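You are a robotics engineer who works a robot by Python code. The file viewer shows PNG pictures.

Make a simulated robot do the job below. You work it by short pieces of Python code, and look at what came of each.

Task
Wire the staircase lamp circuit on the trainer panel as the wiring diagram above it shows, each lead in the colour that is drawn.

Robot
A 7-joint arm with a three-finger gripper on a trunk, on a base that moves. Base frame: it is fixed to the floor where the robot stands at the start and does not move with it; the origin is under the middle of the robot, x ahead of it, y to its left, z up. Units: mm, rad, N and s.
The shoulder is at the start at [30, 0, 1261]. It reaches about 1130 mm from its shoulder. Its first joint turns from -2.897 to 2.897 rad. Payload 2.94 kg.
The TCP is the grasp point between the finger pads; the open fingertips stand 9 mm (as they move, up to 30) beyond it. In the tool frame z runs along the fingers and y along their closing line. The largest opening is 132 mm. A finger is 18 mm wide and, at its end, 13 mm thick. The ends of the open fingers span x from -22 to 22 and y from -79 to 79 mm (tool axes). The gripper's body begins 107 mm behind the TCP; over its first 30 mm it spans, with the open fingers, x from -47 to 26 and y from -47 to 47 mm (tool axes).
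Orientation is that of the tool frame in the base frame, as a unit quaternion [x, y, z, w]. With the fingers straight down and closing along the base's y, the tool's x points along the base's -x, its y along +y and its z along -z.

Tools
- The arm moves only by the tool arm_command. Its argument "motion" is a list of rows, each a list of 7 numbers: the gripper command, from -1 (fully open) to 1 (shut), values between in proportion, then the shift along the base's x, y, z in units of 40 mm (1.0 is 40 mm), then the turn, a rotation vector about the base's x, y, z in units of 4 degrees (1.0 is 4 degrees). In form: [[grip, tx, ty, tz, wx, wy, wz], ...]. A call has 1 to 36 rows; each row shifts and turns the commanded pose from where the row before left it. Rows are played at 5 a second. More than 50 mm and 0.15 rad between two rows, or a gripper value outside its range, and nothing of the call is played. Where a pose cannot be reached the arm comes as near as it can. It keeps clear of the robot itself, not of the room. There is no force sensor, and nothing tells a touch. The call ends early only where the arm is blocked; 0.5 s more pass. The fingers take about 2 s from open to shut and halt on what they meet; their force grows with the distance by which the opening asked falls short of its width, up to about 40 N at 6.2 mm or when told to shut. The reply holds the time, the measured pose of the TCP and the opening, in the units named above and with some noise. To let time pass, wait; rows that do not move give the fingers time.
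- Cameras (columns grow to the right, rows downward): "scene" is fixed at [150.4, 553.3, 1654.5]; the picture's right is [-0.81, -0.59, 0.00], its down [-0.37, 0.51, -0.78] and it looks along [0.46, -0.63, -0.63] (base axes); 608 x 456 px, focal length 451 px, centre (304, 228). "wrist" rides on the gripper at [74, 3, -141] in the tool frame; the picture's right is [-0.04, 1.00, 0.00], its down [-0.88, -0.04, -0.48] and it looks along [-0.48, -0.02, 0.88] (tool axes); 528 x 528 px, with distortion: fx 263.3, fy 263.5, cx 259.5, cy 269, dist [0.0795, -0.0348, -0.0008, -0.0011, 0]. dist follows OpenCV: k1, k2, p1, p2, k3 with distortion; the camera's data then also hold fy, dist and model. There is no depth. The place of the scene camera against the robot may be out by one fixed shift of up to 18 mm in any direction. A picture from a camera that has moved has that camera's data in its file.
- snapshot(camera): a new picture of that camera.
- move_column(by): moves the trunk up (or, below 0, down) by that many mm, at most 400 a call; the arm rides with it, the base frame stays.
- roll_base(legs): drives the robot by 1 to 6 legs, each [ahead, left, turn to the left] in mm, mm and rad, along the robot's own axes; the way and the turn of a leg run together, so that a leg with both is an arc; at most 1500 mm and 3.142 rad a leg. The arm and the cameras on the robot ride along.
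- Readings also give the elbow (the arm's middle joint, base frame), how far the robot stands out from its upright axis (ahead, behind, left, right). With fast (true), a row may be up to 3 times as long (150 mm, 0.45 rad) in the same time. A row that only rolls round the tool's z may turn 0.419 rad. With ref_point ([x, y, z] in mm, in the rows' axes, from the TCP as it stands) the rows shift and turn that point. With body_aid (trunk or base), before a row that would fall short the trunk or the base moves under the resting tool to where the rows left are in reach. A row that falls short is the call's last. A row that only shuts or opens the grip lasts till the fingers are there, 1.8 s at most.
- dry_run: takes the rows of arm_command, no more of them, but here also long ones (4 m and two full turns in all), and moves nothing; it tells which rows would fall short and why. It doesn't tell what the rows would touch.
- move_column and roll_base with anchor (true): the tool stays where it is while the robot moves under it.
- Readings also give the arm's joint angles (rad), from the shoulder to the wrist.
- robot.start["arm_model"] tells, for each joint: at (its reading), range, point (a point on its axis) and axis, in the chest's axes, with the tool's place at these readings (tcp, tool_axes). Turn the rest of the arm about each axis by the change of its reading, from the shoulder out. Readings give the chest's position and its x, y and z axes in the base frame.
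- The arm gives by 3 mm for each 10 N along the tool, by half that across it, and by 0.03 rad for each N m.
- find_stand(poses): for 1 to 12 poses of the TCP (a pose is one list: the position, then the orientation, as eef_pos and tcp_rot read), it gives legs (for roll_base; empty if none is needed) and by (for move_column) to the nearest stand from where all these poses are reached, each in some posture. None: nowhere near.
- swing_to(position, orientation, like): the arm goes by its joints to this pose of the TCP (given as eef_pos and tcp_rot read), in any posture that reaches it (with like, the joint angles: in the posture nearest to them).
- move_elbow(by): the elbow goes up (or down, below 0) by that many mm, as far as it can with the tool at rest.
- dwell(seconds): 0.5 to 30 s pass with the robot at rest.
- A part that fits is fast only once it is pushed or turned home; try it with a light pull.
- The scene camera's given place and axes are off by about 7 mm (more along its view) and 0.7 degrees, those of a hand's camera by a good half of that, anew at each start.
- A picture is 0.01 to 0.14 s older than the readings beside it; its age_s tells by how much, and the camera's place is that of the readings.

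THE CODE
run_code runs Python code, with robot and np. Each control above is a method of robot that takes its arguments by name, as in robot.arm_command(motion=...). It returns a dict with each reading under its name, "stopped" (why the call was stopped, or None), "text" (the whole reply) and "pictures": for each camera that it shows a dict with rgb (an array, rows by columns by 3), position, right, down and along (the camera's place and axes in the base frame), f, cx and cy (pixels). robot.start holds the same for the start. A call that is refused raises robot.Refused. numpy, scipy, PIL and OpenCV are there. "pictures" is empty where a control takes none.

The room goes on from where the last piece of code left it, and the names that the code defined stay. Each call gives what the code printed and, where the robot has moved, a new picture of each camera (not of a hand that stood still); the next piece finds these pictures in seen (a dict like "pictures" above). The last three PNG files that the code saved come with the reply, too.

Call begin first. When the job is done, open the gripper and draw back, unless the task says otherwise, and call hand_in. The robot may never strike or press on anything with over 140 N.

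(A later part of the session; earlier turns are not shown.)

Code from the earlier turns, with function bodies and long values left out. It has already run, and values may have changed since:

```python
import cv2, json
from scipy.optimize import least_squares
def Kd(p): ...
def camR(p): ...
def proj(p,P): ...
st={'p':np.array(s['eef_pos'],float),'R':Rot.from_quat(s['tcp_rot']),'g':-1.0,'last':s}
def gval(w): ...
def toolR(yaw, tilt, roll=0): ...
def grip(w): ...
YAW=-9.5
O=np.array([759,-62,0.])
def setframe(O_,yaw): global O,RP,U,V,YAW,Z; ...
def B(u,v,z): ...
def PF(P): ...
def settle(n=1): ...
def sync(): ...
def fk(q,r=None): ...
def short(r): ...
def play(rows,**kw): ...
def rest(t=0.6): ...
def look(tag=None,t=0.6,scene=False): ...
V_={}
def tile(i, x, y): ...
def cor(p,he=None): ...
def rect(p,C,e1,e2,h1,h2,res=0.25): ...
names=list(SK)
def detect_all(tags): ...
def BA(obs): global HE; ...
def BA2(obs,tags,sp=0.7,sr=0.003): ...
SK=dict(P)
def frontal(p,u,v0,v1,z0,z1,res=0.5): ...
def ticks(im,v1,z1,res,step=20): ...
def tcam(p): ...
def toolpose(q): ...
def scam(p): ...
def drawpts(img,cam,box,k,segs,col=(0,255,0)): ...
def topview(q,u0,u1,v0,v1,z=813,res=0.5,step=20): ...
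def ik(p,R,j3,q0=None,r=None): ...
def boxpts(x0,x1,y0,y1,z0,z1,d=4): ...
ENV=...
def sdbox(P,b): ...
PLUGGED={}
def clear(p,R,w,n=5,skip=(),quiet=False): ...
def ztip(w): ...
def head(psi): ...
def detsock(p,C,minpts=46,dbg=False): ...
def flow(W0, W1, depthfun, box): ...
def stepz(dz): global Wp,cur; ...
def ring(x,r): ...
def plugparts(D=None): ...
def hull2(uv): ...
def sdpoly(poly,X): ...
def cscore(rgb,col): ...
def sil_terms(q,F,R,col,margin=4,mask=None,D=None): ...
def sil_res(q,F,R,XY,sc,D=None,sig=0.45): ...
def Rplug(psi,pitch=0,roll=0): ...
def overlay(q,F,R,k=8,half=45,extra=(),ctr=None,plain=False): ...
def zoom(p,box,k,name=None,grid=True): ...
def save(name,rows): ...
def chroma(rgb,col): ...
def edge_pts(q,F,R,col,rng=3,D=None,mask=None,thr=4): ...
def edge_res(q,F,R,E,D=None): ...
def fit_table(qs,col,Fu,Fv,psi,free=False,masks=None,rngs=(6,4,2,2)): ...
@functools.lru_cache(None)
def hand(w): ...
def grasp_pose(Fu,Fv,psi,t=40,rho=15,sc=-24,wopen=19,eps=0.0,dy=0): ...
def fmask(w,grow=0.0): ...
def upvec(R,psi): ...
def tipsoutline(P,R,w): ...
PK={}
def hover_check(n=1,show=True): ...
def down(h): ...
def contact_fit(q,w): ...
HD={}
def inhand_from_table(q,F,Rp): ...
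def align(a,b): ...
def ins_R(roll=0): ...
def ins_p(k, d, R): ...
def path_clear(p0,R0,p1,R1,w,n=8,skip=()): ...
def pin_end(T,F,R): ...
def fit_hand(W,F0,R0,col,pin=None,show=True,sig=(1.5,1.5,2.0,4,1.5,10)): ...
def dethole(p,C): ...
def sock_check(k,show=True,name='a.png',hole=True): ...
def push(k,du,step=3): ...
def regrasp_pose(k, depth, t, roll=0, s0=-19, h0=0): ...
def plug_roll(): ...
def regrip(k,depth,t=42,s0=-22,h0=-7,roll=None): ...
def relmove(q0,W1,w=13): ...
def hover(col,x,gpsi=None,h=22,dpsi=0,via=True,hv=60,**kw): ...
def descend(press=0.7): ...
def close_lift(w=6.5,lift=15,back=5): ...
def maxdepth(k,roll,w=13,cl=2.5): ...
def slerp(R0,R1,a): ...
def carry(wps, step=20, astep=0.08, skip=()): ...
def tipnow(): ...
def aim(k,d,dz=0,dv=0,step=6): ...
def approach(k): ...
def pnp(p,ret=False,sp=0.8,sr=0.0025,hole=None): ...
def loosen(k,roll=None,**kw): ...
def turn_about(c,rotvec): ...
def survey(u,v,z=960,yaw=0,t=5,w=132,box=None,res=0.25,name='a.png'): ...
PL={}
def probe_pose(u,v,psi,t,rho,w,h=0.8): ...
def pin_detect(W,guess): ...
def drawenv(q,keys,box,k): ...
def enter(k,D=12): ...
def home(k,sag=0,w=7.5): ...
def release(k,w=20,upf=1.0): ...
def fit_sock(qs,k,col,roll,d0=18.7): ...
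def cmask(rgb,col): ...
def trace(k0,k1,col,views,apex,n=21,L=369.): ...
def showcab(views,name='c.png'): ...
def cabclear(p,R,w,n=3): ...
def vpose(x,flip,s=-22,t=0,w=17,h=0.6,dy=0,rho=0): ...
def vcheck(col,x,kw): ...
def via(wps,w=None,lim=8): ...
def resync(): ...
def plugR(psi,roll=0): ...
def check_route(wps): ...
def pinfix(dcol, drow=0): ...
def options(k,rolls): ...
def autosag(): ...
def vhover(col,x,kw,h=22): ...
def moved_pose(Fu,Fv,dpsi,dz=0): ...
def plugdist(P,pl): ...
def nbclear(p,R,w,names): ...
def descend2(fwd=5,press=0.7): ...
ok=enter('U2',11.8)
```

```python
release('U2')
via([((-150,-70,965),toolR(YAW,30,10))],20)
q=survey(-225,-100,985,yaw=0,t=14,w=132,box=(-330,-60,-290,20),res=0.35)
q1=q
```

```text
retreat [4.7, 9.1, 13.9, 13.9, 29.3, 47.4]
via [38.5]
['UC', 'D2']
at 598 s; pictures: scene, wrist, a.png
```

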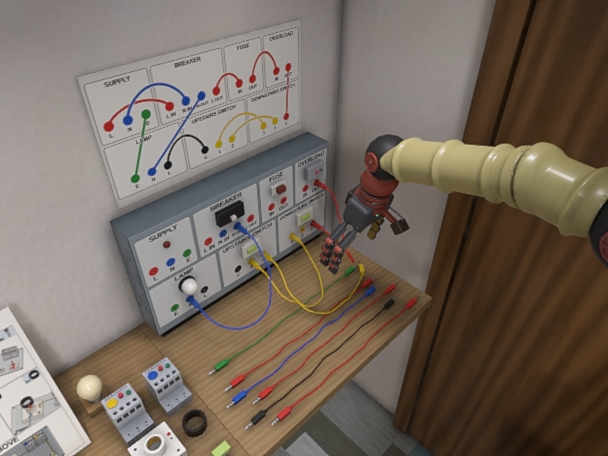

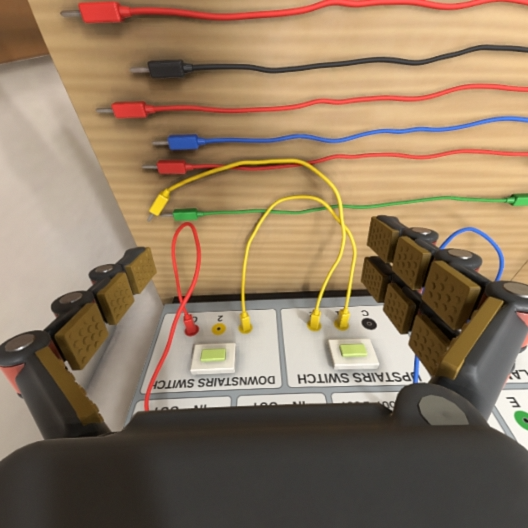

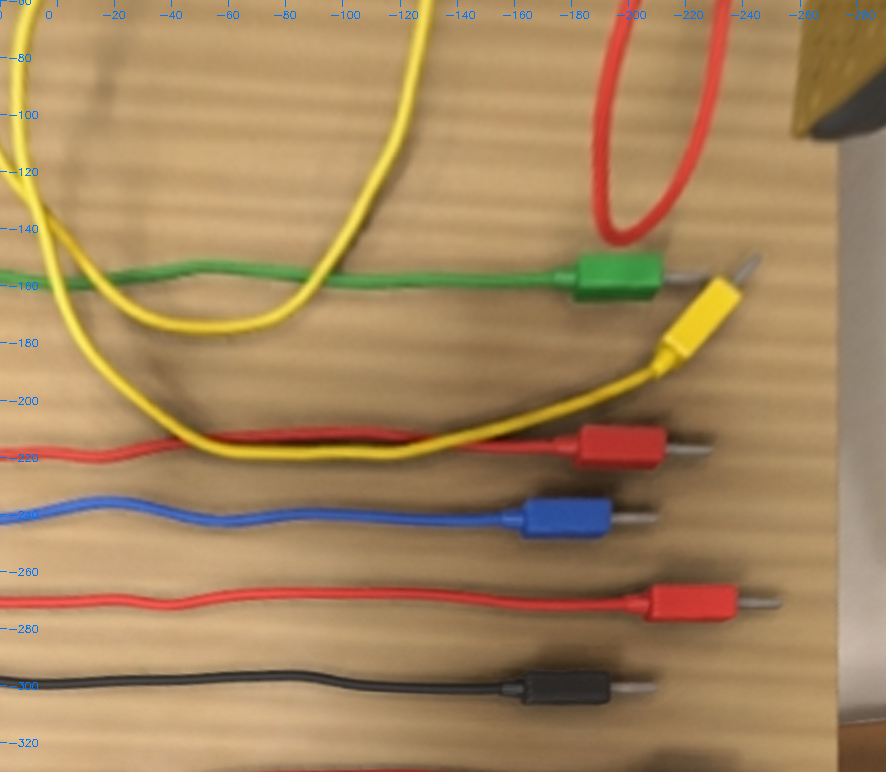

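```python
x,F,Rp,e=fit_table([q],'yellow',-160,-235,-42,masks=[fmask(131)]); print(x,e); PL['y5R']=tuple(x)
for n,c in (('g4R','green'),('r6R','red'),('b7R','blue'),('r8R','red')):
    xx,F_,Rp_,e=fit_table([q],c,*PL[n],masks=[fmask(131)]); print(n,xx,e); 
    if e[1]<0.5: PL[n]=tuple(xx)
for t in (38,):
  for rho in (6,10,-6,-10):
    for dy in (0,-1):
        pg,Rg,dep=grasp_pose(*x,t=t,rho=rho,wopen=17,dy=dy); print(t,rho,dy,round(dep,1),nbclear(pg,Rg,17,['g4R','r6R'])[:3],round(clear(pg,Rg,17,quiet=True,skip=('table',)),1),cabclear(pg,Rg,17,2))
save('a.png',[overlay(q,F,Rp,9,40,plain=True)])
```

```text
[-160.449 -235.128  -42.14 ] (40, 0.19)
g4R [-153.981 -211.363  -88.954] (43, 0.3)
r6R [-215.437 -212.374  -91.574] (51, 0.13)
b7R [-239.985 -193.413  -89.496] (54, 0.08)
r8R [-270.15  -237.394  -89.76 ] (60, 0.13)
38 6 0 4.4 [(0.8, 'Atip', 'g4R'), (4.9, 'Btip', 'g4R'), (16.1, 'T', 'r6R')] 79.3 [(18, 'B', 'DC-OO'), (21, 'A', 'DC-OO')]
38 6 -1 4.4 [(1.5, 'Atip', 'g4R'), (5.0, 'Btip', 'g4R'), (15.8, 'T', 'r6R')] 78.6 [(19, 'B', 'DC-OO'), (21, 'A', 'DC-OO')]
38 10 0 5.4 [(1.4, 'Atip', 'g4R'), (5.6, 'Btip', 'g4R'), (13.4, 'T', 'r6R')] 79.0 [(22, 'B', 'DC-OO'), (23, 'A', 'DC-OO')]
38 10 -1 5.4 [(1.9, 'Atip', 'g4R'), (5.8, 'Btip', 'g4R'), (13.2, 'T', 'r6R')] 78.2 [(23, 'B', 'DC-OO'), (24, 'A', 'DC-OO')]
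38 -6 0 1.3 [(0.0, 'Atip', 'g4R'), (3.6, 'Btip', 'g4R'), (16.7, 'A', 'g4R')] 81.4 [(3, 'B', 'DC-OO'), (13, 'A', 'DC-OO')]
38 -6 -1 1.3 [(0.7, 'Atip', 'g4R'), (3.6, 'Btip', 'g4R'), (17.2, 'A', 'g4R')] 80.7 [(3, 'B', 'DC-OO'), (14, 'A', 'DC-OO')]
38 -10 0 0.1 [(-0.3, 'Atip', 'g4R'), (3.5, 'Btip', 'g4R'), (15.7, 'A', 'g4R')] 82.5 [(1, 'B', 'DC-OO'), (13, 'A', 'DC-OO')]
38 -10 -1 0.1 [(0.3, 'Atip', 'g4R'), (3.5, 'Btip', 'g4R'), (16.1, 'A', 'g4R')] 81.8 [(1, 'B', 'DC-OO'), (13, 'A', 'DC-OO')]
at 598 s; pictures: a.png
```

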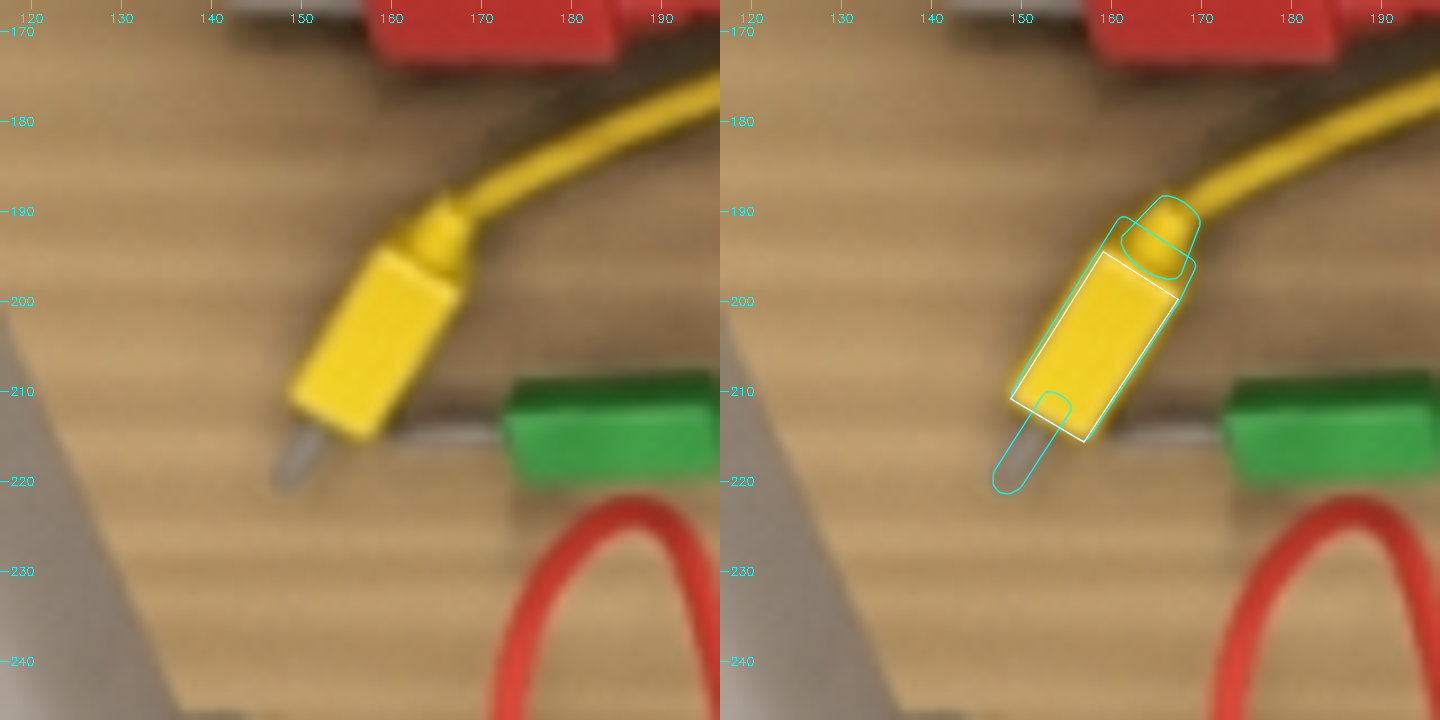

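```python
pg,Rg,dep=grasp_pose(*x,t=38,rho=10,wopen=17,dy=-0.8); up=upvec(Rg,x[2]); d=head(x[2])
pv=pg+up*16+Z*45-U*45
for p in (pv,pg+up*16+Z*20-U*20,pg+up*16): print(PF(p),cabclear(p,Rg,17,2),clear(p,Rg,17,quiet=True))
grip(17)
for a in np.linspace(0,1,6): print(cabclear(st['p']+(pv-st['p'])*a,slerp(st['R'],Rg,a),17,1),end=' ')
via([(tuple(PF(pv)),Rg)],17)
hover('yellow',tuple(x),t=38,rho=10,sc=-24,wopen=17,dy=-0.8,h=16,via=False)
```

```text
[-235.569 -219.04   894.42 ] [(49, 'Atip', 'DC-OO'), (51, 'Btip', 'DC-OO')] 60.75692404819529
[-210.569 -219.04   869.42 ] [(30, 'A', 'DC-OO'), (32, 'B', 'DC-OO')] 35.75692404819529
[-190.569 -219.04   849.42 ] [(20, 'A', 'DC-OO'), (22, 'B', 'DC-OO')] 15.756924048195287
[(79, 'Ttip', 'DC-OO')] [(61, 'Ttip', 'DC-OO')] [(42, 'Btip', 'DC-OO')] [(29, 'Btip', 'DC-OO')] [(36, 'Btip', 'DC-OO')] [(49, 'Atip', 'DC-OO')] via [60.8]
clear: [(78.4, 'Ttip', 'wall'), (81.5, 'T', 'wall'), (90.6, 'palm', 'wall'), (92.4, 'Btip', 'wall'), (95.1, 'box', 'wall')]
path [np.float64(15.756924048195287)]
[0.454, 0.11, 0.606, 1.588, -0.707, 0.218, 1.155] 17.5
sockets ['D2'] fit [-159.921 -234.405  -41.173] (63, 0.69) to go (fwd,left,up) [ -2.312   1.278 -17.34 ] rot [-0.262  0.02   1.059] off [ 1.019 -2.433  1.098] depth 5.4
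at 604 s; pictures: scene, wrist, a.png
```

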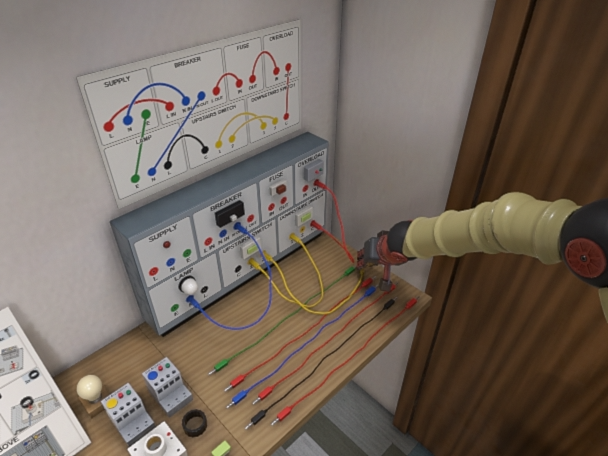

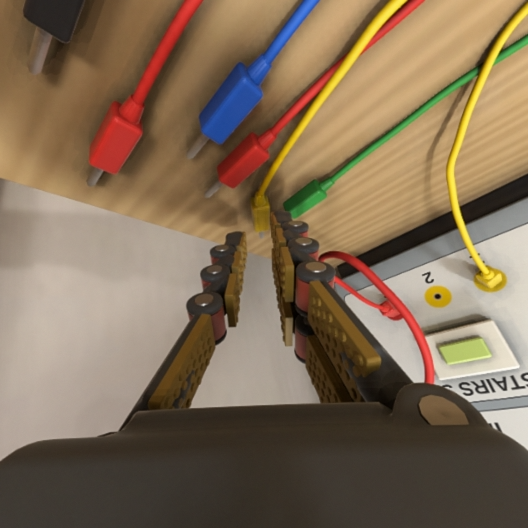

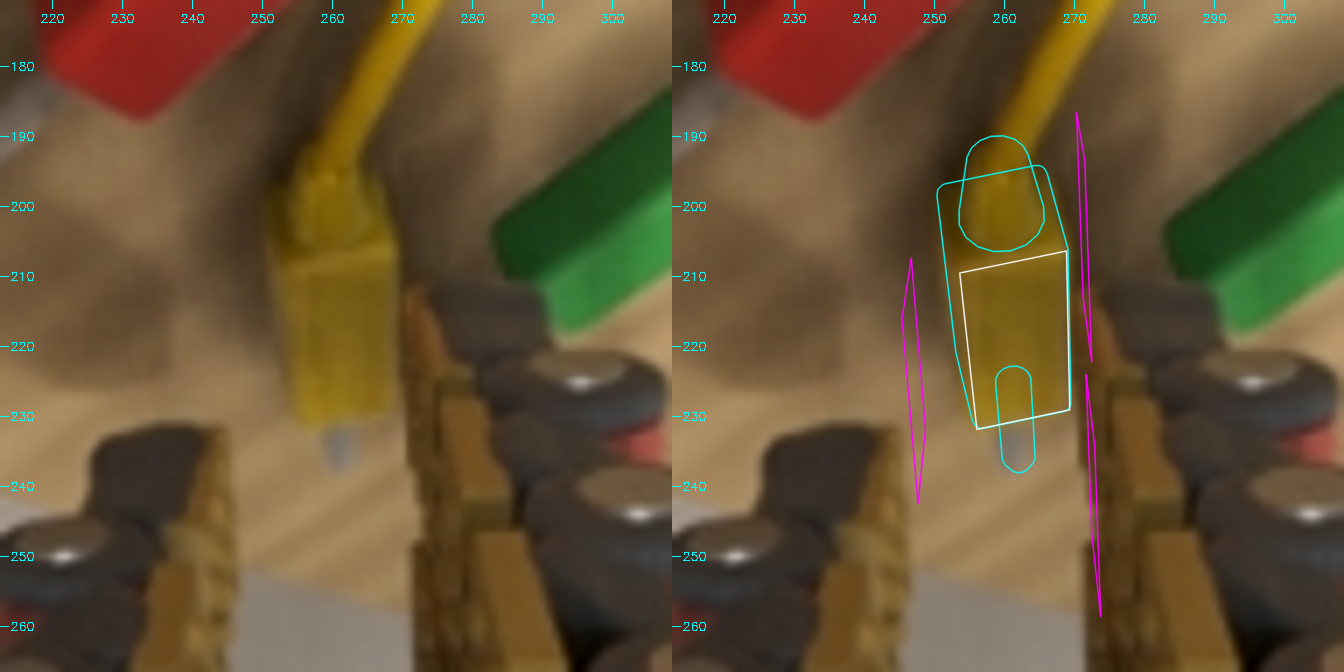

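```python
descend()
```

```text
sockets ['D2'] fit [-160.29  -234.683  -41.682] (61, 0.4) to go (fwd,left,up) [ 0.198 -0.311 -8.702] rot [-0.194 -0.234 -0.542] off [ 0.774 -2.181  1.843] depth 5.4
sockets ['D2'] fit [-160.299 -234.428  -41.124] (59, 0.4) to go (fwd,left,up) [ 0.351 -0.546  0.194] rot [-0.208  0.08   0.026] off [ 0.742 -1.658  2.09 ] depth 5.4
low was -0.1 fit [-160.222 -234.489  -41.139] (59, 0.4) sc -24.5 thumb corner above axis 0.8
w 17.9
at 607 s; pictures: scene, wrist, a.png
```

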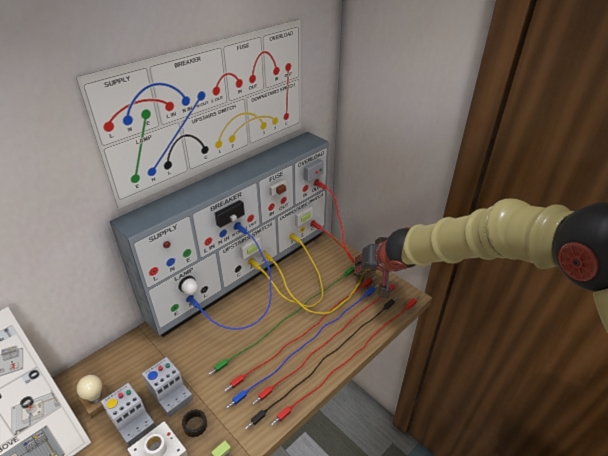

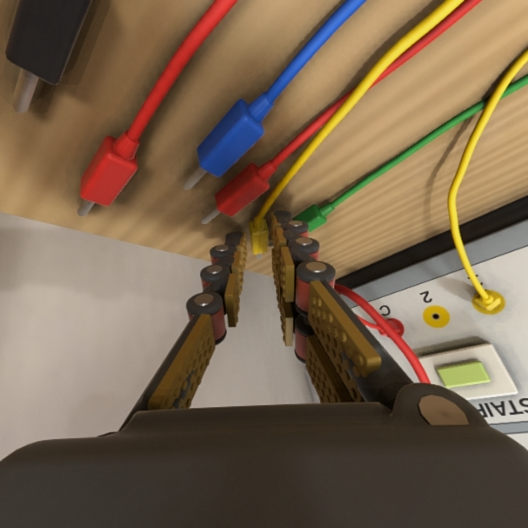

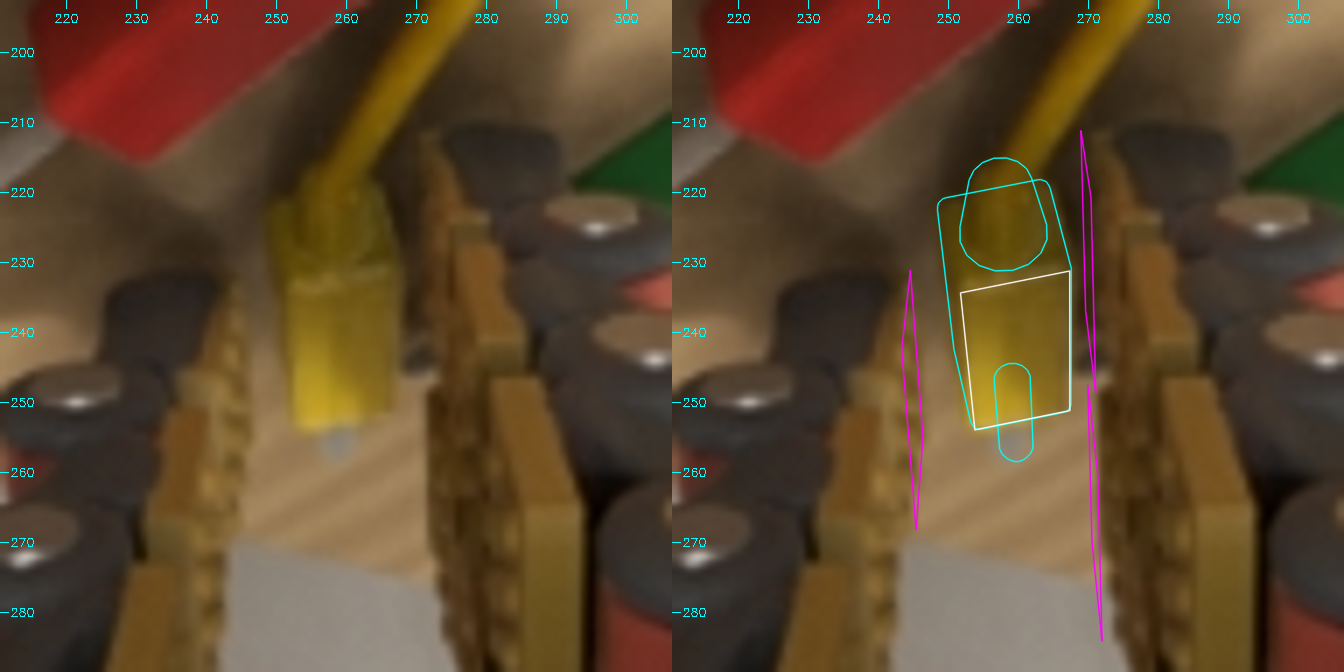

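```python
close_lift(lift=15,back=4)
options('D2',[-50,-45,-40,-35,-30,-25,-20,-10,0,20,30,40])
print(tipnow())
```

```text
w 12.2 12.2
pin seen at [258.68  257.262] 0.28
in hand: change [ 0.285 -0.797 -0.385  1.049  2.402  3.535] 50 0.43 tip [-24.076  -0.442  54.6  ] end px [258.784 257.289] tilt 40.4 yaw 0.6
-50 -10 [(0, 'B', 'U1-D1'), (3, 'A', 'U1-D1')] [(20, 'Btip', 'U1-D1')]
-45 -10 [(2, 'B', 'U1-D1'), (4, 'A', 'U1-D1')] [(20, 'T', 'DC-OO')]
-40 -10 [(5, 'B', 'U1-D1'), (6, 'A', 'U1-D1')] [(17, 'T', 'DC-OO')]
-35 5.0 [(8, 'A', 'U1-D1'), (8, 'B', 'U1-D1')] [(14, 'T', 'DC-OO')]
-30 11.5 [(11, 'A', 'U1-D1'), (11, 'B', 'U1-D1')] [(9, 'T', 'DC-OO')]
-25 15.6 [(13, 'A', 'U1-D1'), (14, 'B', 'U1-D1')] [(5, 'T', 'DC-OO')]
-20 16.9 [(16, 'A', 'U1-D1'), (17, 'Atip', 'U1-D1')] [(1, 'T', 'DC-OO')]
-10 15.3 [(4, 'T', 'DC-OO'), (15, 'palm', 'DC-OO')] [(1, 'T', 'DC-OO')]
0 13.8 [(1, 'T', 'DC-OO'), (12, 'palm', 'DC-OO')] [(1, 'T', 'DC-OO')]
20 9.1 [(8, 'A', 'DC-OO'), (9, 'palm', 'DC-OO')] [(0, 'A', 'DC-OO')]
30 -10 [(1, 'B', 'DC-OO'), (2, 'A', 'DC-OO')] [(2, 'B', 'DC-OO')]
40 -10 [(1, 'B', 'DC-OO'), (2, 'A', 'DC-OO')] [(3, 'Ttip', 'DC-OO')]
[-150.921 -245.785  818.784]
at 610 s; pictures: scene, wrist, b.png
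```

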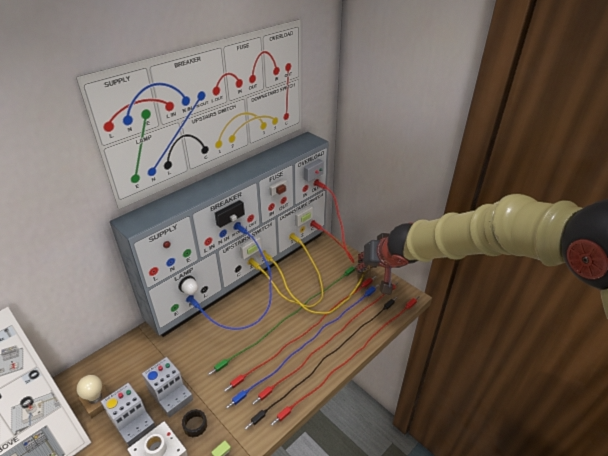

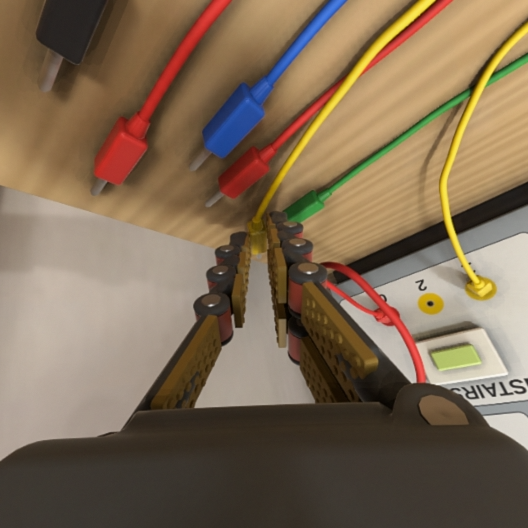

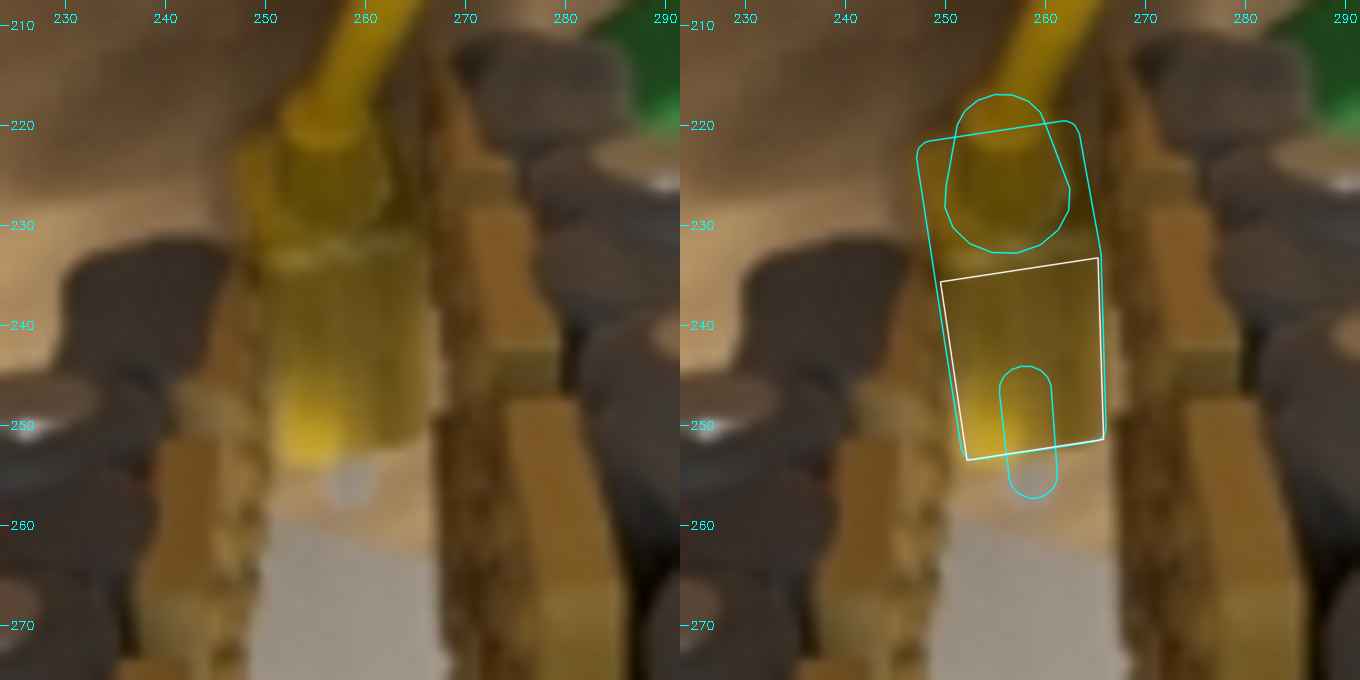

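```python
fit_hand(PK['Wb'],PK['F0'],PK['R0'],'yellow',pin=(258.6,257.6),sig=(1.0,1.5,1.0,0.8,0.8,10))
```

```text
in hand: change [ 0.154 -0.869  0.028  0.732  1.039  2.23 ] 49 0.41 tip [-24.198  -0.554  54.071] end px [258.66  257.657] tilt 39.0 yaw 0.5
at 610 s; pictures: b.png
```

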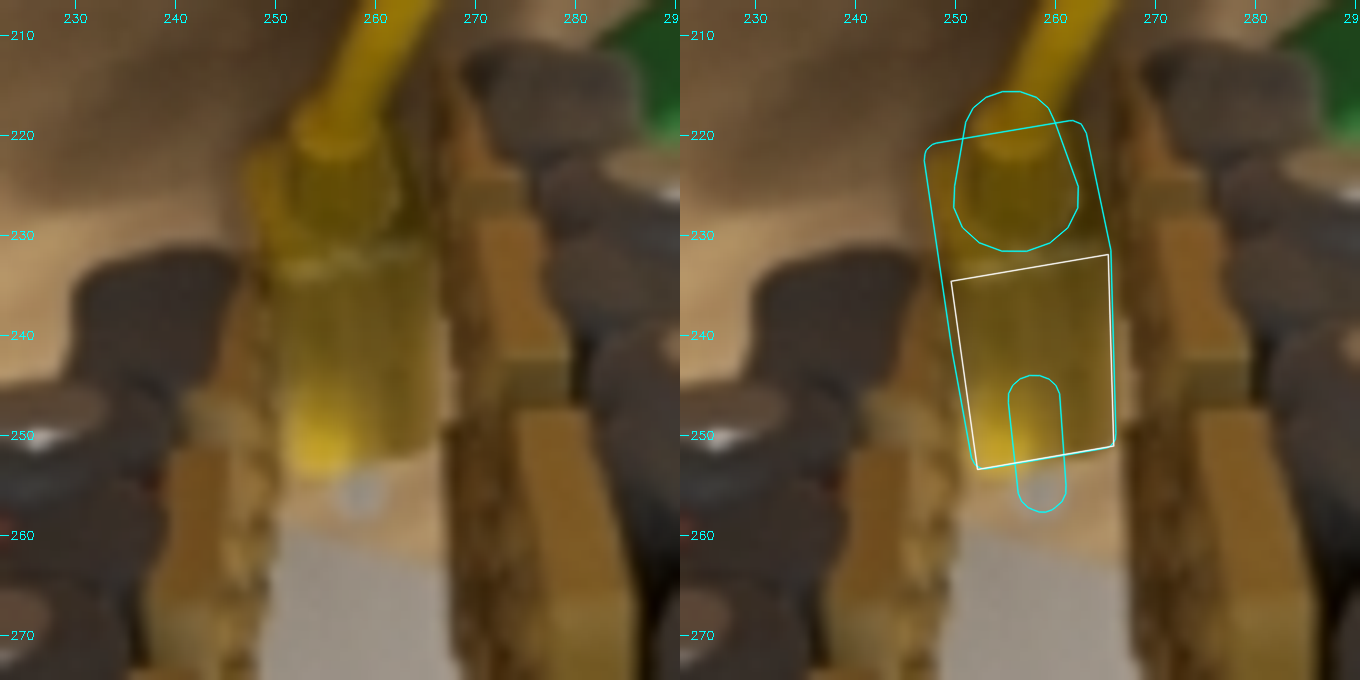

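```python
wps=[((-180,-242,840),plugR(-38,8)),((-215,-215,862),plugR(-28,0)),((-220,-160,875),plugR(-18,-12)),((-190,-128,885),plugR(-12,-22)),((-140,-128,885),plugR(-12,-26)),((-90,-150,881),plugR(-12,-26)),((-50,-165,877),plugR(-6,-26)),((-28,-170.4,875.8),ins_R(-26))]
check_route(wps); options('D2',[-26])
```

```text
(-180, -242, 840) 12.8 (22, 'A', 'DC-OO')
(-215, -215, 862) 32.6 (36, 'B', 'DC-OO')
(-220, -160, 875) 53.5 (49, 'Btip', 'DC-OO')
(-190, -128, 885) 62.4 (55, 'Ttip', 'DC-OO')
(-140, -128, 885) 68.3 (27, 'Ttip', 'DC-OO')
(-90, -150, 881) 63.3 (14, 'T', 'DC-OO')
(-50, -165, 877) 26.1 (14, 'T', 'DC-OO')
(-28, -170.4, 875.8) 9.4 (15, 'T', 'DC-OO')
-26 14.4 [(13, 'A', 'U1-D1'), (14, 'B', 'U1-D1')] [(8, 'T', 'DC-OO')]
at 610 s; pictures: none, as the robot has not moved
```

```python
carry(wps[:4],step=15); W=look(scene=True); S1=W['S']
carry(wps[4:],step=12)
HD['k']='D2'; sock_check('D2')
save('c.png',[[cv2.resize(np.ascontiguousarray(S1['rgb'][200:456,130:450]),None,fx=3,fy=3,interpolation=cv2.INTER_CUBIC)]])
```

```text
path [12.8, 32.6, 53.5, 62.4]
[0.187, -0.129, 0.682, 1.714, -1.134, 0.469, 1.005] 12.2
path [68.3, 63.3, 26.1, 9.4]
[0.297, 0.279, 0.489, 1.415, -0.97, 0.328, 0.555] 12.2
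D2 | tip-socket [-28.22  -2.5    1.5 ] axis [-0.4 -0.2] tip off [-0.2 -2.5  1.5] w 12.2
at 619 s; pictures: scene, wrist, a.png, c.png
```

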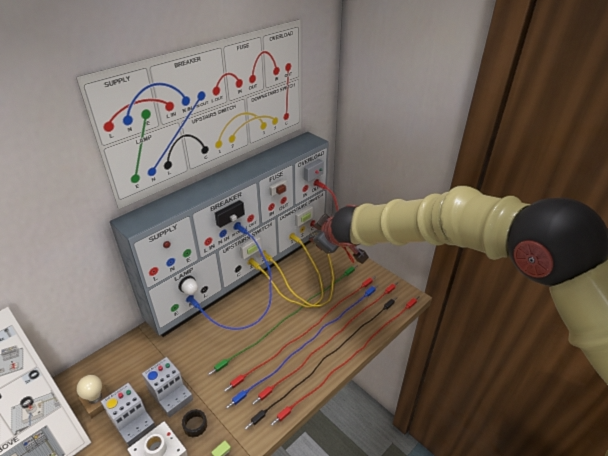

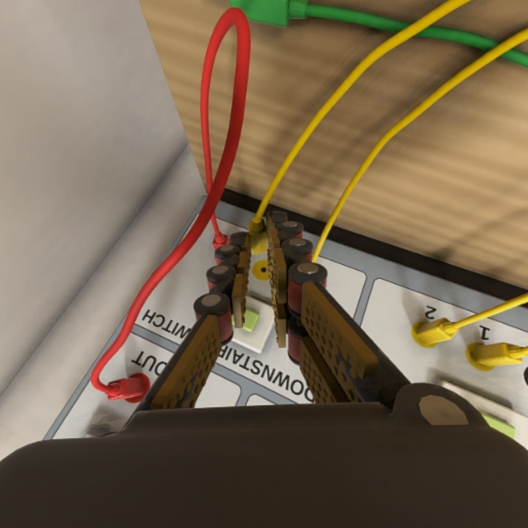

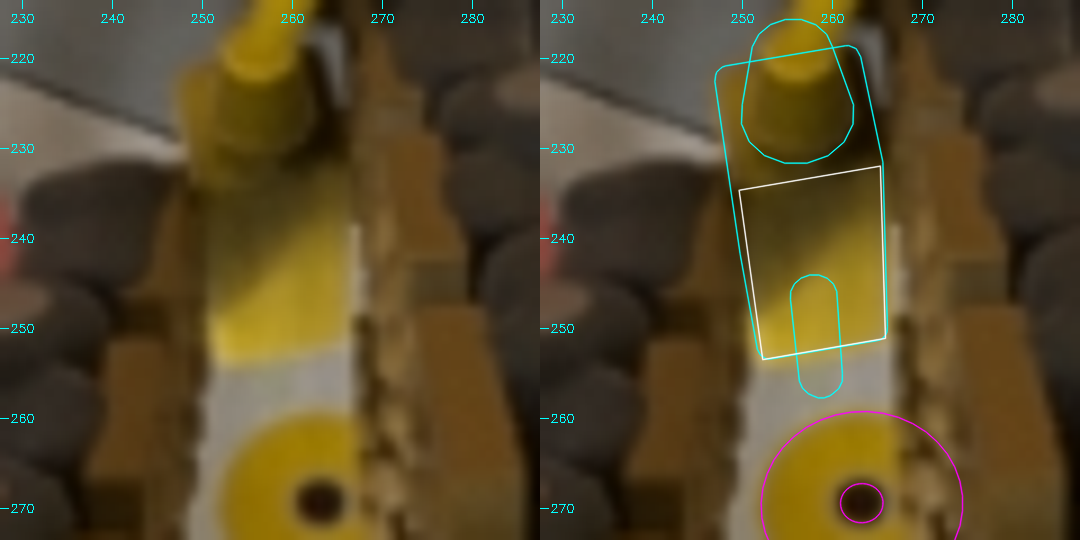

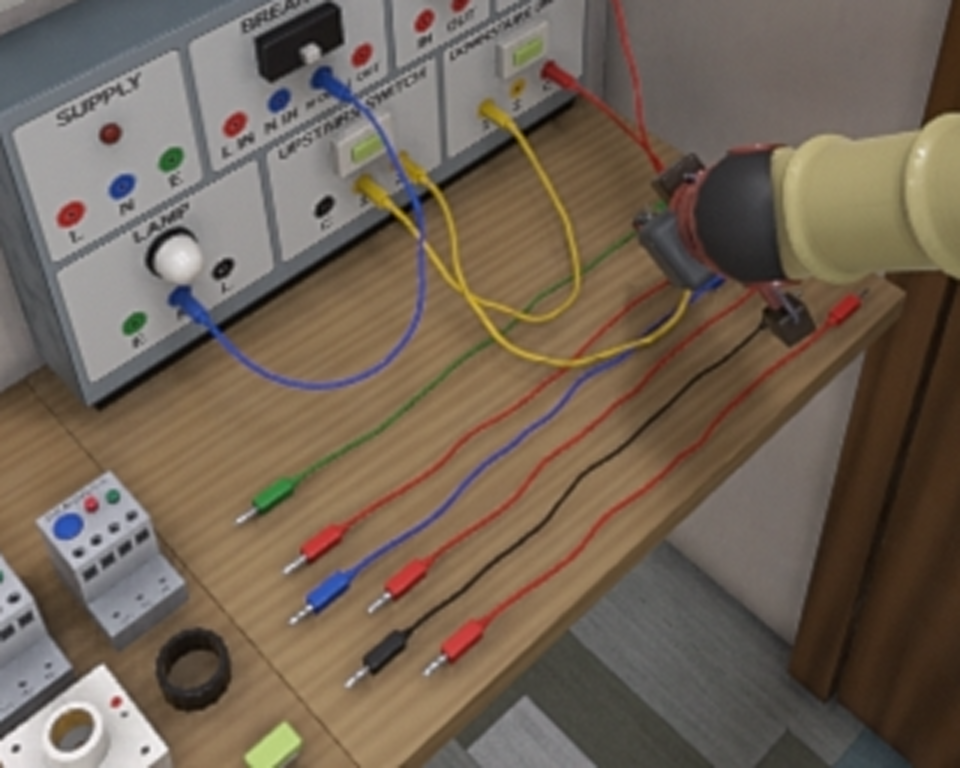

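```python
K_,d_=Kd(HD['q'])
gx,gy=np.meshgrid(np.arange(528.),np.arange(528.))
xy=cv2.undistortPointsIter(np.stack([gx,gy],-1).reshape(-1,1,2),K_,d_,None,None,(cv2.TERM_CRITERIA_COUNT,30,0)).reshape(528,528,2)
NR=np.concatenate([xy,np.ones((528,528,1))],-1)
saveP=dict(PLUGGED); savek=HD.get('k'); PLUGGED.clear(); HD['k']=None
CV=[]
for k in V_:
    try:
        q_,ns=pnp(V_[k],True); print(k,PF(q_['position']).round(),PF(O+q_['along']).round(2),len(ns),V_[k]['r']['grip_width'])
        if len(ns)>=4: CV.append((k,q_))
    except Exception as ex: print(k,ex)
PLUGGED.update(saveP); HD['k']=savek
```

```text
c0 [-357.   65. 1271.] [ 0.69 -0.01 -0.73] 13 131.0
c1 [-294.   64. 1065.] [ 0.93 -0.01 -0.37] 15 131.0
c2 [-240.  173. 1001.] [ 0.96 -0.01 -0.29] 12 131.0
c3 [-220.   33.  981.] [ 0.96 -0.01 -0.29] 12 131.0
c4 [-220. -126.  980.] [ 0.96 -0.01 -0.28] 9 131.0
c5 [-225.  -52. 1030.] [ 0.86 -0.41 -0.28] 9 131.0
c6 [-226.   60. 1011.] [ 0.88  0.39 -0.29] 11 131.0
c7 [-249.   22.  996.] [ 0.96  0.11 -0.27] 12 131.0
c8 [-249.   65.  994.] [ 0.96 -0.13 -0.25] 11 131.0
c9 [-203.    3. 1049.] [ 0.69 -0.01 -0.73] 4 131.0
top1 [-281.   24. 1134.] [ 0.55 -0.02 -0.83] 6 12.3
b1 [-272.    5.  982.] [ 0.96 -0.01 -0.29] 11 12.3
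t0 [-76.  -2. 904.] [ 0.08 -0.93 -0.35] 3 12.3
top2 [-265.  116. 1111.] [ 0.62 -0.01 -0.78] 4 59.9
at 619 s; pictures: none, as the robot has not moved
```

```python
RES=0.25; TV0,TZ0=285.,1112.
tw,th=int(550/RES),int(290/RES)
tv,tz=np.meshgrid(TV0-np.arange(tw)*RES,TZ0-np.arange(th)*RES)
XT=(B(0,0,0)[None,None]+tv[...,None]*V+tz[...,None]*Z)
def boxmask(q,plugged=True):
    m=np.zeros((528,528),np.uint8); bs=[ENV[e] for e in ('swU','rkU','swD','rkD','brk','lever','fuse','cap','ovl','ovb','led')]+[(-42,0,191.7-22,191.7+22,904,948)]
    if plugged:
        for k in SK:
            c=PF(SK[k]); bs.append((-40 if (k in PLUGGED or k==HD.get('k')) else -1,0,c[1]-9,c[1]+9,c[2]-9,c[2]+9))
    for b in bs:
        P=np.array([B(u,v,z) for u in b[:2] for v in b[2:4] for z in b[4:]]); c=(P-q['position'])@camR(q)
        if c[:,2].min()<20 or np.abs(c[:,:2]/c[:,2:]).max()>1.5: continue
        cv2.fillConvexPoly(m,cv2.convexHull(proj(q,P).round().astype(np.int32)),1)
    return m==0
def hp(rgb):
    g=rgb.astype(np.float32).mean(2); return g
num=np.zeros((th,tw),np.float32); den=np.zeros((th,tw),np.float32)
for k,q_ in CV:
    if k not in ('c1','c2','c3','c4','c5','c6','c7','c8'): continue
    c=(XT.reshape(-1,3)-q_['position'])@camR(q_); okk=(c[:,2]>50)&(np.abs(c[:,:2]/c[:,2:]).max(1)<1.1)
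    Xs=XT.reshape(-1,3).copy(); Xs[~okk]=q_['position']+q_['along']*100
    uv=np.vstack([proj(q_,Xs[i:i+400000]) for i in range(0,len(Xs),400000)]).reshape(th,tw,2).astype(np.float32)
    val=(cv2.erode((fmask(131)&boxmask(q_,False)).astype(np.uint8),np.ones((5,5),np.uint8),borderValue=0)).astype(np.float32); val=cv2.GaussianBlur(val,(0,0),2)*val
    g=hp(q_['rgb']); bgd=cv2.GaussianBlur(cv2.dilate(cv2.medianBlur(g,3),np.ones((15,15),np.uint8)),(0,0),6)
    I=cv2.remap(g/bgd,uv[...,0],uv[...,1],cv2.INTER_CUBIC); M=cv2.remap(val,uv[...,0],uv[...,1],cv2.INTER_LINEAR)*okk.reshape(th,tw)
    w=M**3*(200/np.linalg.norm(c,axis=1).reshape(th,tw))**6
    num+=I*w; den+=w
TEX=np.where(den>1e-4,num/np.maximum(den,1e-9),0.9).astype(np.float32); TOK=(den>1e-3)
save('a.png',[[np.repeat((np.clip(cv2.resize(TEX*TOK,None,fx=.6,fy=.6,interpolation=cv2.INTER_AREA),0,1)*255).astype(np.uint8)[...,None],3,2)]])
```

```text
at 619 s; pictures: a.png
```

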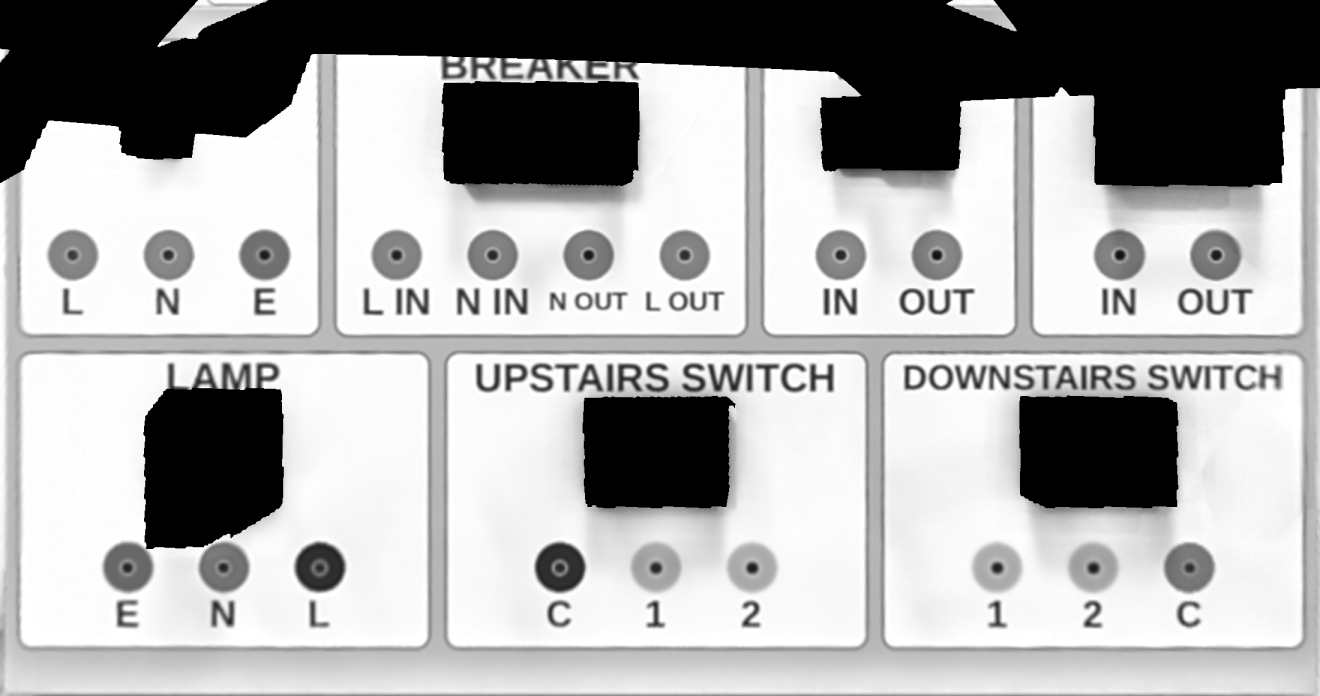

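```python
TEXB=cv2.GaussianBlur(TEX,(0,0),0.8); TOKE=cv2.erode(TOK.astype(np.uint8),np.ones((9,9),np.uint8))
def texobs(q,w):
    D=NR@camR(q).T; o=q['position']; dn=D@U; X=o+D*(-PF(o)[0]/np.maximum(dn,1e-3))[...,None]
    Pp=PF(X.reshape(-1,3)).reshape(528,528,3); mx=((TV0-Pp[...,1])/RES).astype(np.float32); my=((TZ0-Pp[...,2])/RES).astype(np.float32)
    ref=cv2.remap(TEXB,mx,my,cv2.INTER_LINEAR,borderValue=0.9); ok=cv2.remap(TOKE,mx,my,cv2.INTER_NEAREST)>0
    a=q['rgb'].astype(np.float32); sat=(a.max(2)-a.min(2))/(a.max(2)+10)>0.33
    ok&=(dn>0.15)&(Pp[...,1]>-258)&(Pp[...,1]<278)&(Pp[...,2]>836)&fmask(w)&boxmask(q)&~sat&(np.linalg.norm(X-o,axis=2)<380); ok[195:402,232:288]=False
    m=cv2.erode(ok.astype(np.uint8),np.ones((13,13),np.uint8),borderValue=0)
    g=hp(q['rgb']); nz=lambda g:np.clip(g/cv2.GaussianBlur(cv2.dilate(cv2.medianBlur(g,3),np.ones((13,13),np.uint8)),(0,0),4)*230,0,255).astype(np.uint8)
    g0,g1=nz(ref*200),nz(g)
    p0=cv2.goodFeaturesToTrack(g0,90,0.08,7,mask=m,blockSize=7)
    if p0 is None: return np.zeros((0,3)),np.zeros((0,2))
    p1,s,er=cv2.calcOpticalFlowPyrLK(g0,g1,p0,None,winSize=(15,15),maxLevel=2); p0=p0[:,0];p1=p1[:,0]; keep=[]
    for a_,b_,s_ in zip(p0,p1,s[:,0]):
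        A=cv2.getRectSubPix(g0,(13,13),tuple(map(float,a_))).astype(float).ravel();Bq=cv2.getRectSubPix(g1,(13,13),tuple(map(float,b_))).astype(float).ravel()
        keep.append(bool(s_) and Bq.std()>0 and np.corrcoef(A,Bq)[0,1]>0.85 and np.hypot(*(a_-b_))<9)
    keep=np.array(keep); i=p0[keep].round().astype(int)
    return X[i[:,1],i[:,0]],p1[keep].astype(float)
pnp0=globals().get('pnp0',pnp)
def pnp(p,ret=False,sp=0.8,sr=0.0025,hole=None,tex=True):
    q=cor(p); ob=[]
    for k in names:
        if k in PLUGGED or k==HD.get('k'): continue
        d=detsock(q,SK[k],32)
        if d and 10.15<d[1]<10.8: ob.append((k,SK[k],d[0],0.12))
    if hole:
        d=dethole(q,SK[hole])
        if d is not None: ob.append((hole,SK[hole],d,0.07))
    ns=[o[0] for o in ob]; sc=np.array([sp,sp,sp,sr,sr,sr]); q1=q
    for it in range(2 if tex else 1):
        o2=list(ob)
        if tex:
            X,uv=texobs(q1,p['r']['grip_width'])
            if len(X)>=6: o2+=[('t',a,b,0.3*max(1,np.sqrt(len(X)/15))) for a,b in zip(X,uv)]
        if not o2: break
        Pw=np.array([o[1] for o in o2]);uv=np.array([o[2] for o in o2]);sg=np.array([o[3] for o in o2])[:,None]
        sol=least_squares(lambda x:np.concatenate([((proj(cor(q,x*sc),Pw)-uv)/sg).ravel(),x]),np.zeros(6),loss='soft_l1',f_scale=2)
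        q1=cor(q,sol.x*sc)
    if len(o2)>len(ob): ns.append('tex%d(%.2f)'%(len(o2)-len(ob),np.median(np.linalg.norm(proj(q1,Pw[len(ob):])-uv[len(ob):],axis=1))))
    return (q1,ns) if ret else q1
W=look()
for kw_ in (dict(hole='D2',tex=False),dict(),dict(hole='D2')):
    q,ns=pnp(W,True,**kw_); P,R=toolpose(q); print(ns,PF(P+R.apply(HD['tip']))-PF(SK['D2']))
```

```text
['D2'] [-28.205  -2.539   1.542]
[] [-28.456  -2.528   0.891]
['D2'] [-28.205  -2.539   1.542]
at 620 s; pictures: scene, wrist
```

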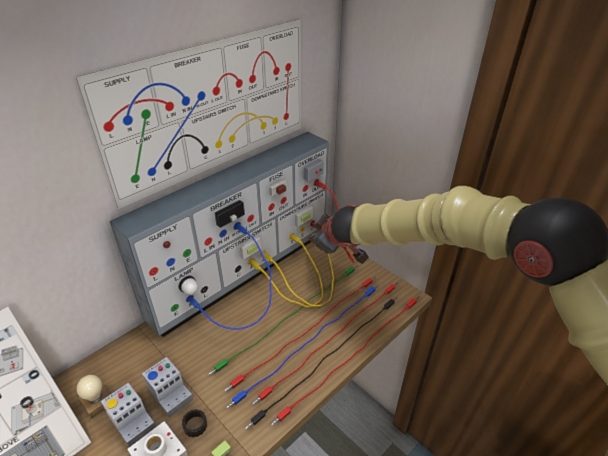

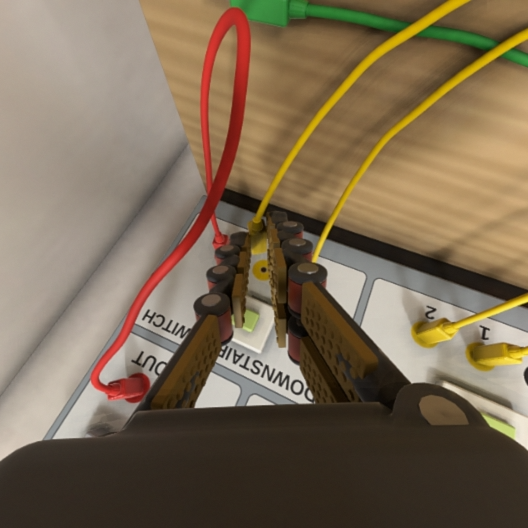

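```python
q=cor(W); w=W['r']['grip_width']
D=NR@camR(q).T; o=q['position']; dn=D@U; X=o+D*(-PF(o)[0]/np.maximum(dn,1e-3))[...,None]
Pp=PF(X.reshape(-1,3)).reshape(528,528,3); mx=((TV0-Pp[...,1])/RES).astype(np.float32); my=((TZ0-Pp[...,2])/RES).astype(np.float32)
ref=cv2.remap(TEXB,mx,my,cv2.INTER_LINEAR,borderValue=0.9); ok=cv2.remap(TOKE,mx,my,cv2.INTER_NEAREST)>0
a=q['rgb'].astype(np.float32); sat=(a.max(2)-a.min(2))/(a.max(2)+10)>0.33
ok&=(dn>0.15)&(Pp[...,1]>-258)&(Pp[...,1]<278)&(Pp[...,2]>836)&fmask(w)&boxmask(q)&~sat
g3=lambda g:np.repeat(np.clip(g,0,255).astype(np.uint8)[...,None],3,2)
save('a.png',[[g3(ref*220),(q['rgb']*(0.4+0.6*ok[...,None])).astype(np.uint8)]])
print(len(texobs(q,w)[0]))
```

```text
3
at 620 s; pictures: a.png
```

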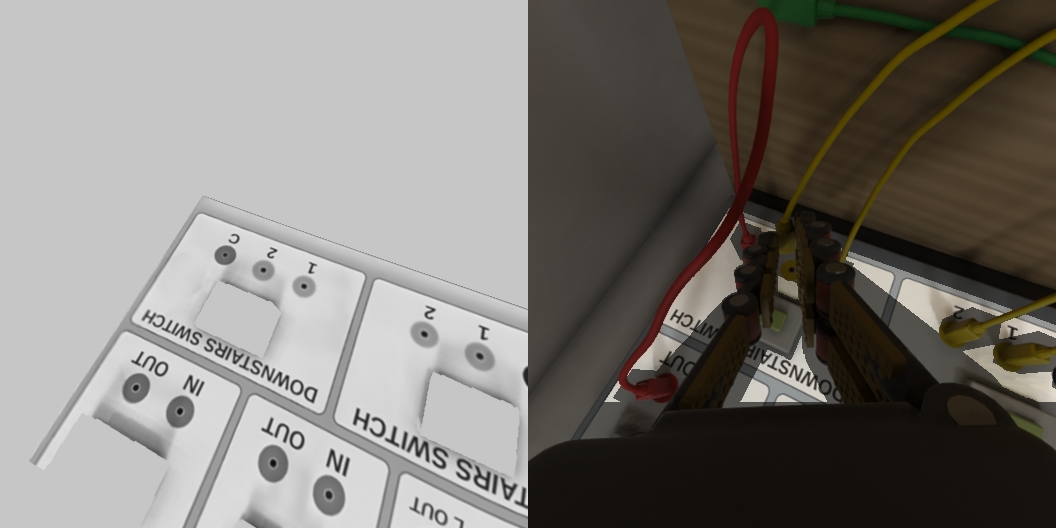

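```python
def texobs(q,w):
    D=NR@camR(q).T; o=q['position']; dn=D@U; X=o+D*(-PF(o)[0]/np.maximum(dn,1e-3))[...,None]
    Pp=PF(X.reshape(-1,3)).reshape(528,528,3); mx=((TV0-Pp[...,1])/RES).astype(np.float32); my=((TZ0-Pp[...,2])/RES).astype(np.float32)
    ref=cv2.remap(TEXB,mx,my,cv2.INTER_LINEAR,borderValue=0.9); ok=cv2.remap(TOKE,mx,my,cv2.INTER_NEAREST)>0
    a=q['rgb'].astype(np.float32); sat=(a.max(2)-a.min(2))/(a.max(2)+10)>0.3
    ok&=(dn>0.15)&(Pp[...,1]>-262)&(Pp[...,1]<280)&(Pp[...,2]>830)&~sat&(np.linalg.norm(X-o,axis=2)<380); ok[402:]=False
    for k in SK:
        c=PF(SK[k]); ok&=np.hypot(Pp[...,1]-c[1],Pp[...,2]-c[2])>10
    ok&=~((Pp[...,2]>1015)&(Pp[...,2]<1045))&~((Pp[...,2]>885)&(Pp[...,2]<912))
    m=cv2.erode(ok.astype(np.uint8),np.ones((9,9),np.uint8),borderValue=0)
    g=hp(q['rgb']); nz=lambda g:np.clip(g/cv2.GaussianBlur(cv2.dilate(cv2.medianBlur(g,3),np.ones((13,13),np.uint8)),(0,0),4)*230,0,255).astype(np.uint8)
    g0,g1=nz(ref*200),nz(g)
    p0=cv2.goodFeaturesToTrack(g0,150,0.02,6,mask=m,blockSize=7)
    if p0 is None: return np.zeros((0,3)),np.zeros((0,2))
    P3=[];uv=[]
    for a_ in p0[:,0].round().astype(int):
        x0,y0=a_
        if not(14<x0<513 and 14<y0<513): continue
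        T=g0[y0-6:y0+7,x0-6:x0+7]; S=g1[y0-13:y0+14,x0-13:x0+14]; C=cv2.matchTemplate(S,T,cv2.TM_CCOEFF_NORMED); j,i=np.unravel_index(C.argmax(),C.shape)
        if C[j,i]<0.87 or not(0<i<14 and 0<j<14): continue
        c=C[j-1:j+2,i-1:i+2].astype(float); gx_=np.array([c[1,2]-c[1,0],c[2,1]-c[0,1]])/2
        H=np.array([[c[1,2]+c[1,0]-2*c[1,1],(c[2,2]+c[0,0]-c[0,2]-c[2,0])/4],[0,c[2,1]+c[0,1]-2*c[1,1]]]); H[1,0]=H[0,1]
        if np.linalg.eigvalsh(H).max()>-0.03: continue
        d=-np.linalg.solve(H,gx_)
        if np.abs(d).max()>1: continue
        P3.append(X[y0,x0]); uv.append([x0+i-7+d[0],y0+j-7+d[1]])
    return np.array(P3).reshape(-1,3),np.array(uv).reshape(-1,2)
for kw_ in (dict(hole='D2',tex=False),dict(),dict(hole='D2')):
    q,ns=pnp(W,True,**kw_); P,R=toolpose(q); print(ns,PF(P+R.apply(HD['tip']))-PF(SK['D2']))
X,uv=texobs(q,12); im=np.ascontiguousarray(q['rgb']).copy()
for a,b in zip(proj(q,X),uv): cv2.circle(im,tuple(a.round().astype(int)),2,(0,255,0),1); cv2.line(im,tuple(a.round().astype(int)),tuple((a+(b-a)*20).round().astype(int)),(255,0,255),1)
save('a.png',[[cv2.resize(im,None,fx=1.7,fy=1.7)]])
for nm,qq in (('q1',q1),('b1',V_['b1'])):
    pass
```

```text
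['D2'] [-28.205  -2.539   1.542]
['tex32(0.07)'] [-27.869  -2.782   1.066]
['D2', 'tex30(0.13)'] [-27.418  -2.792   1.082]
at 620 s; pictures: a.png
```

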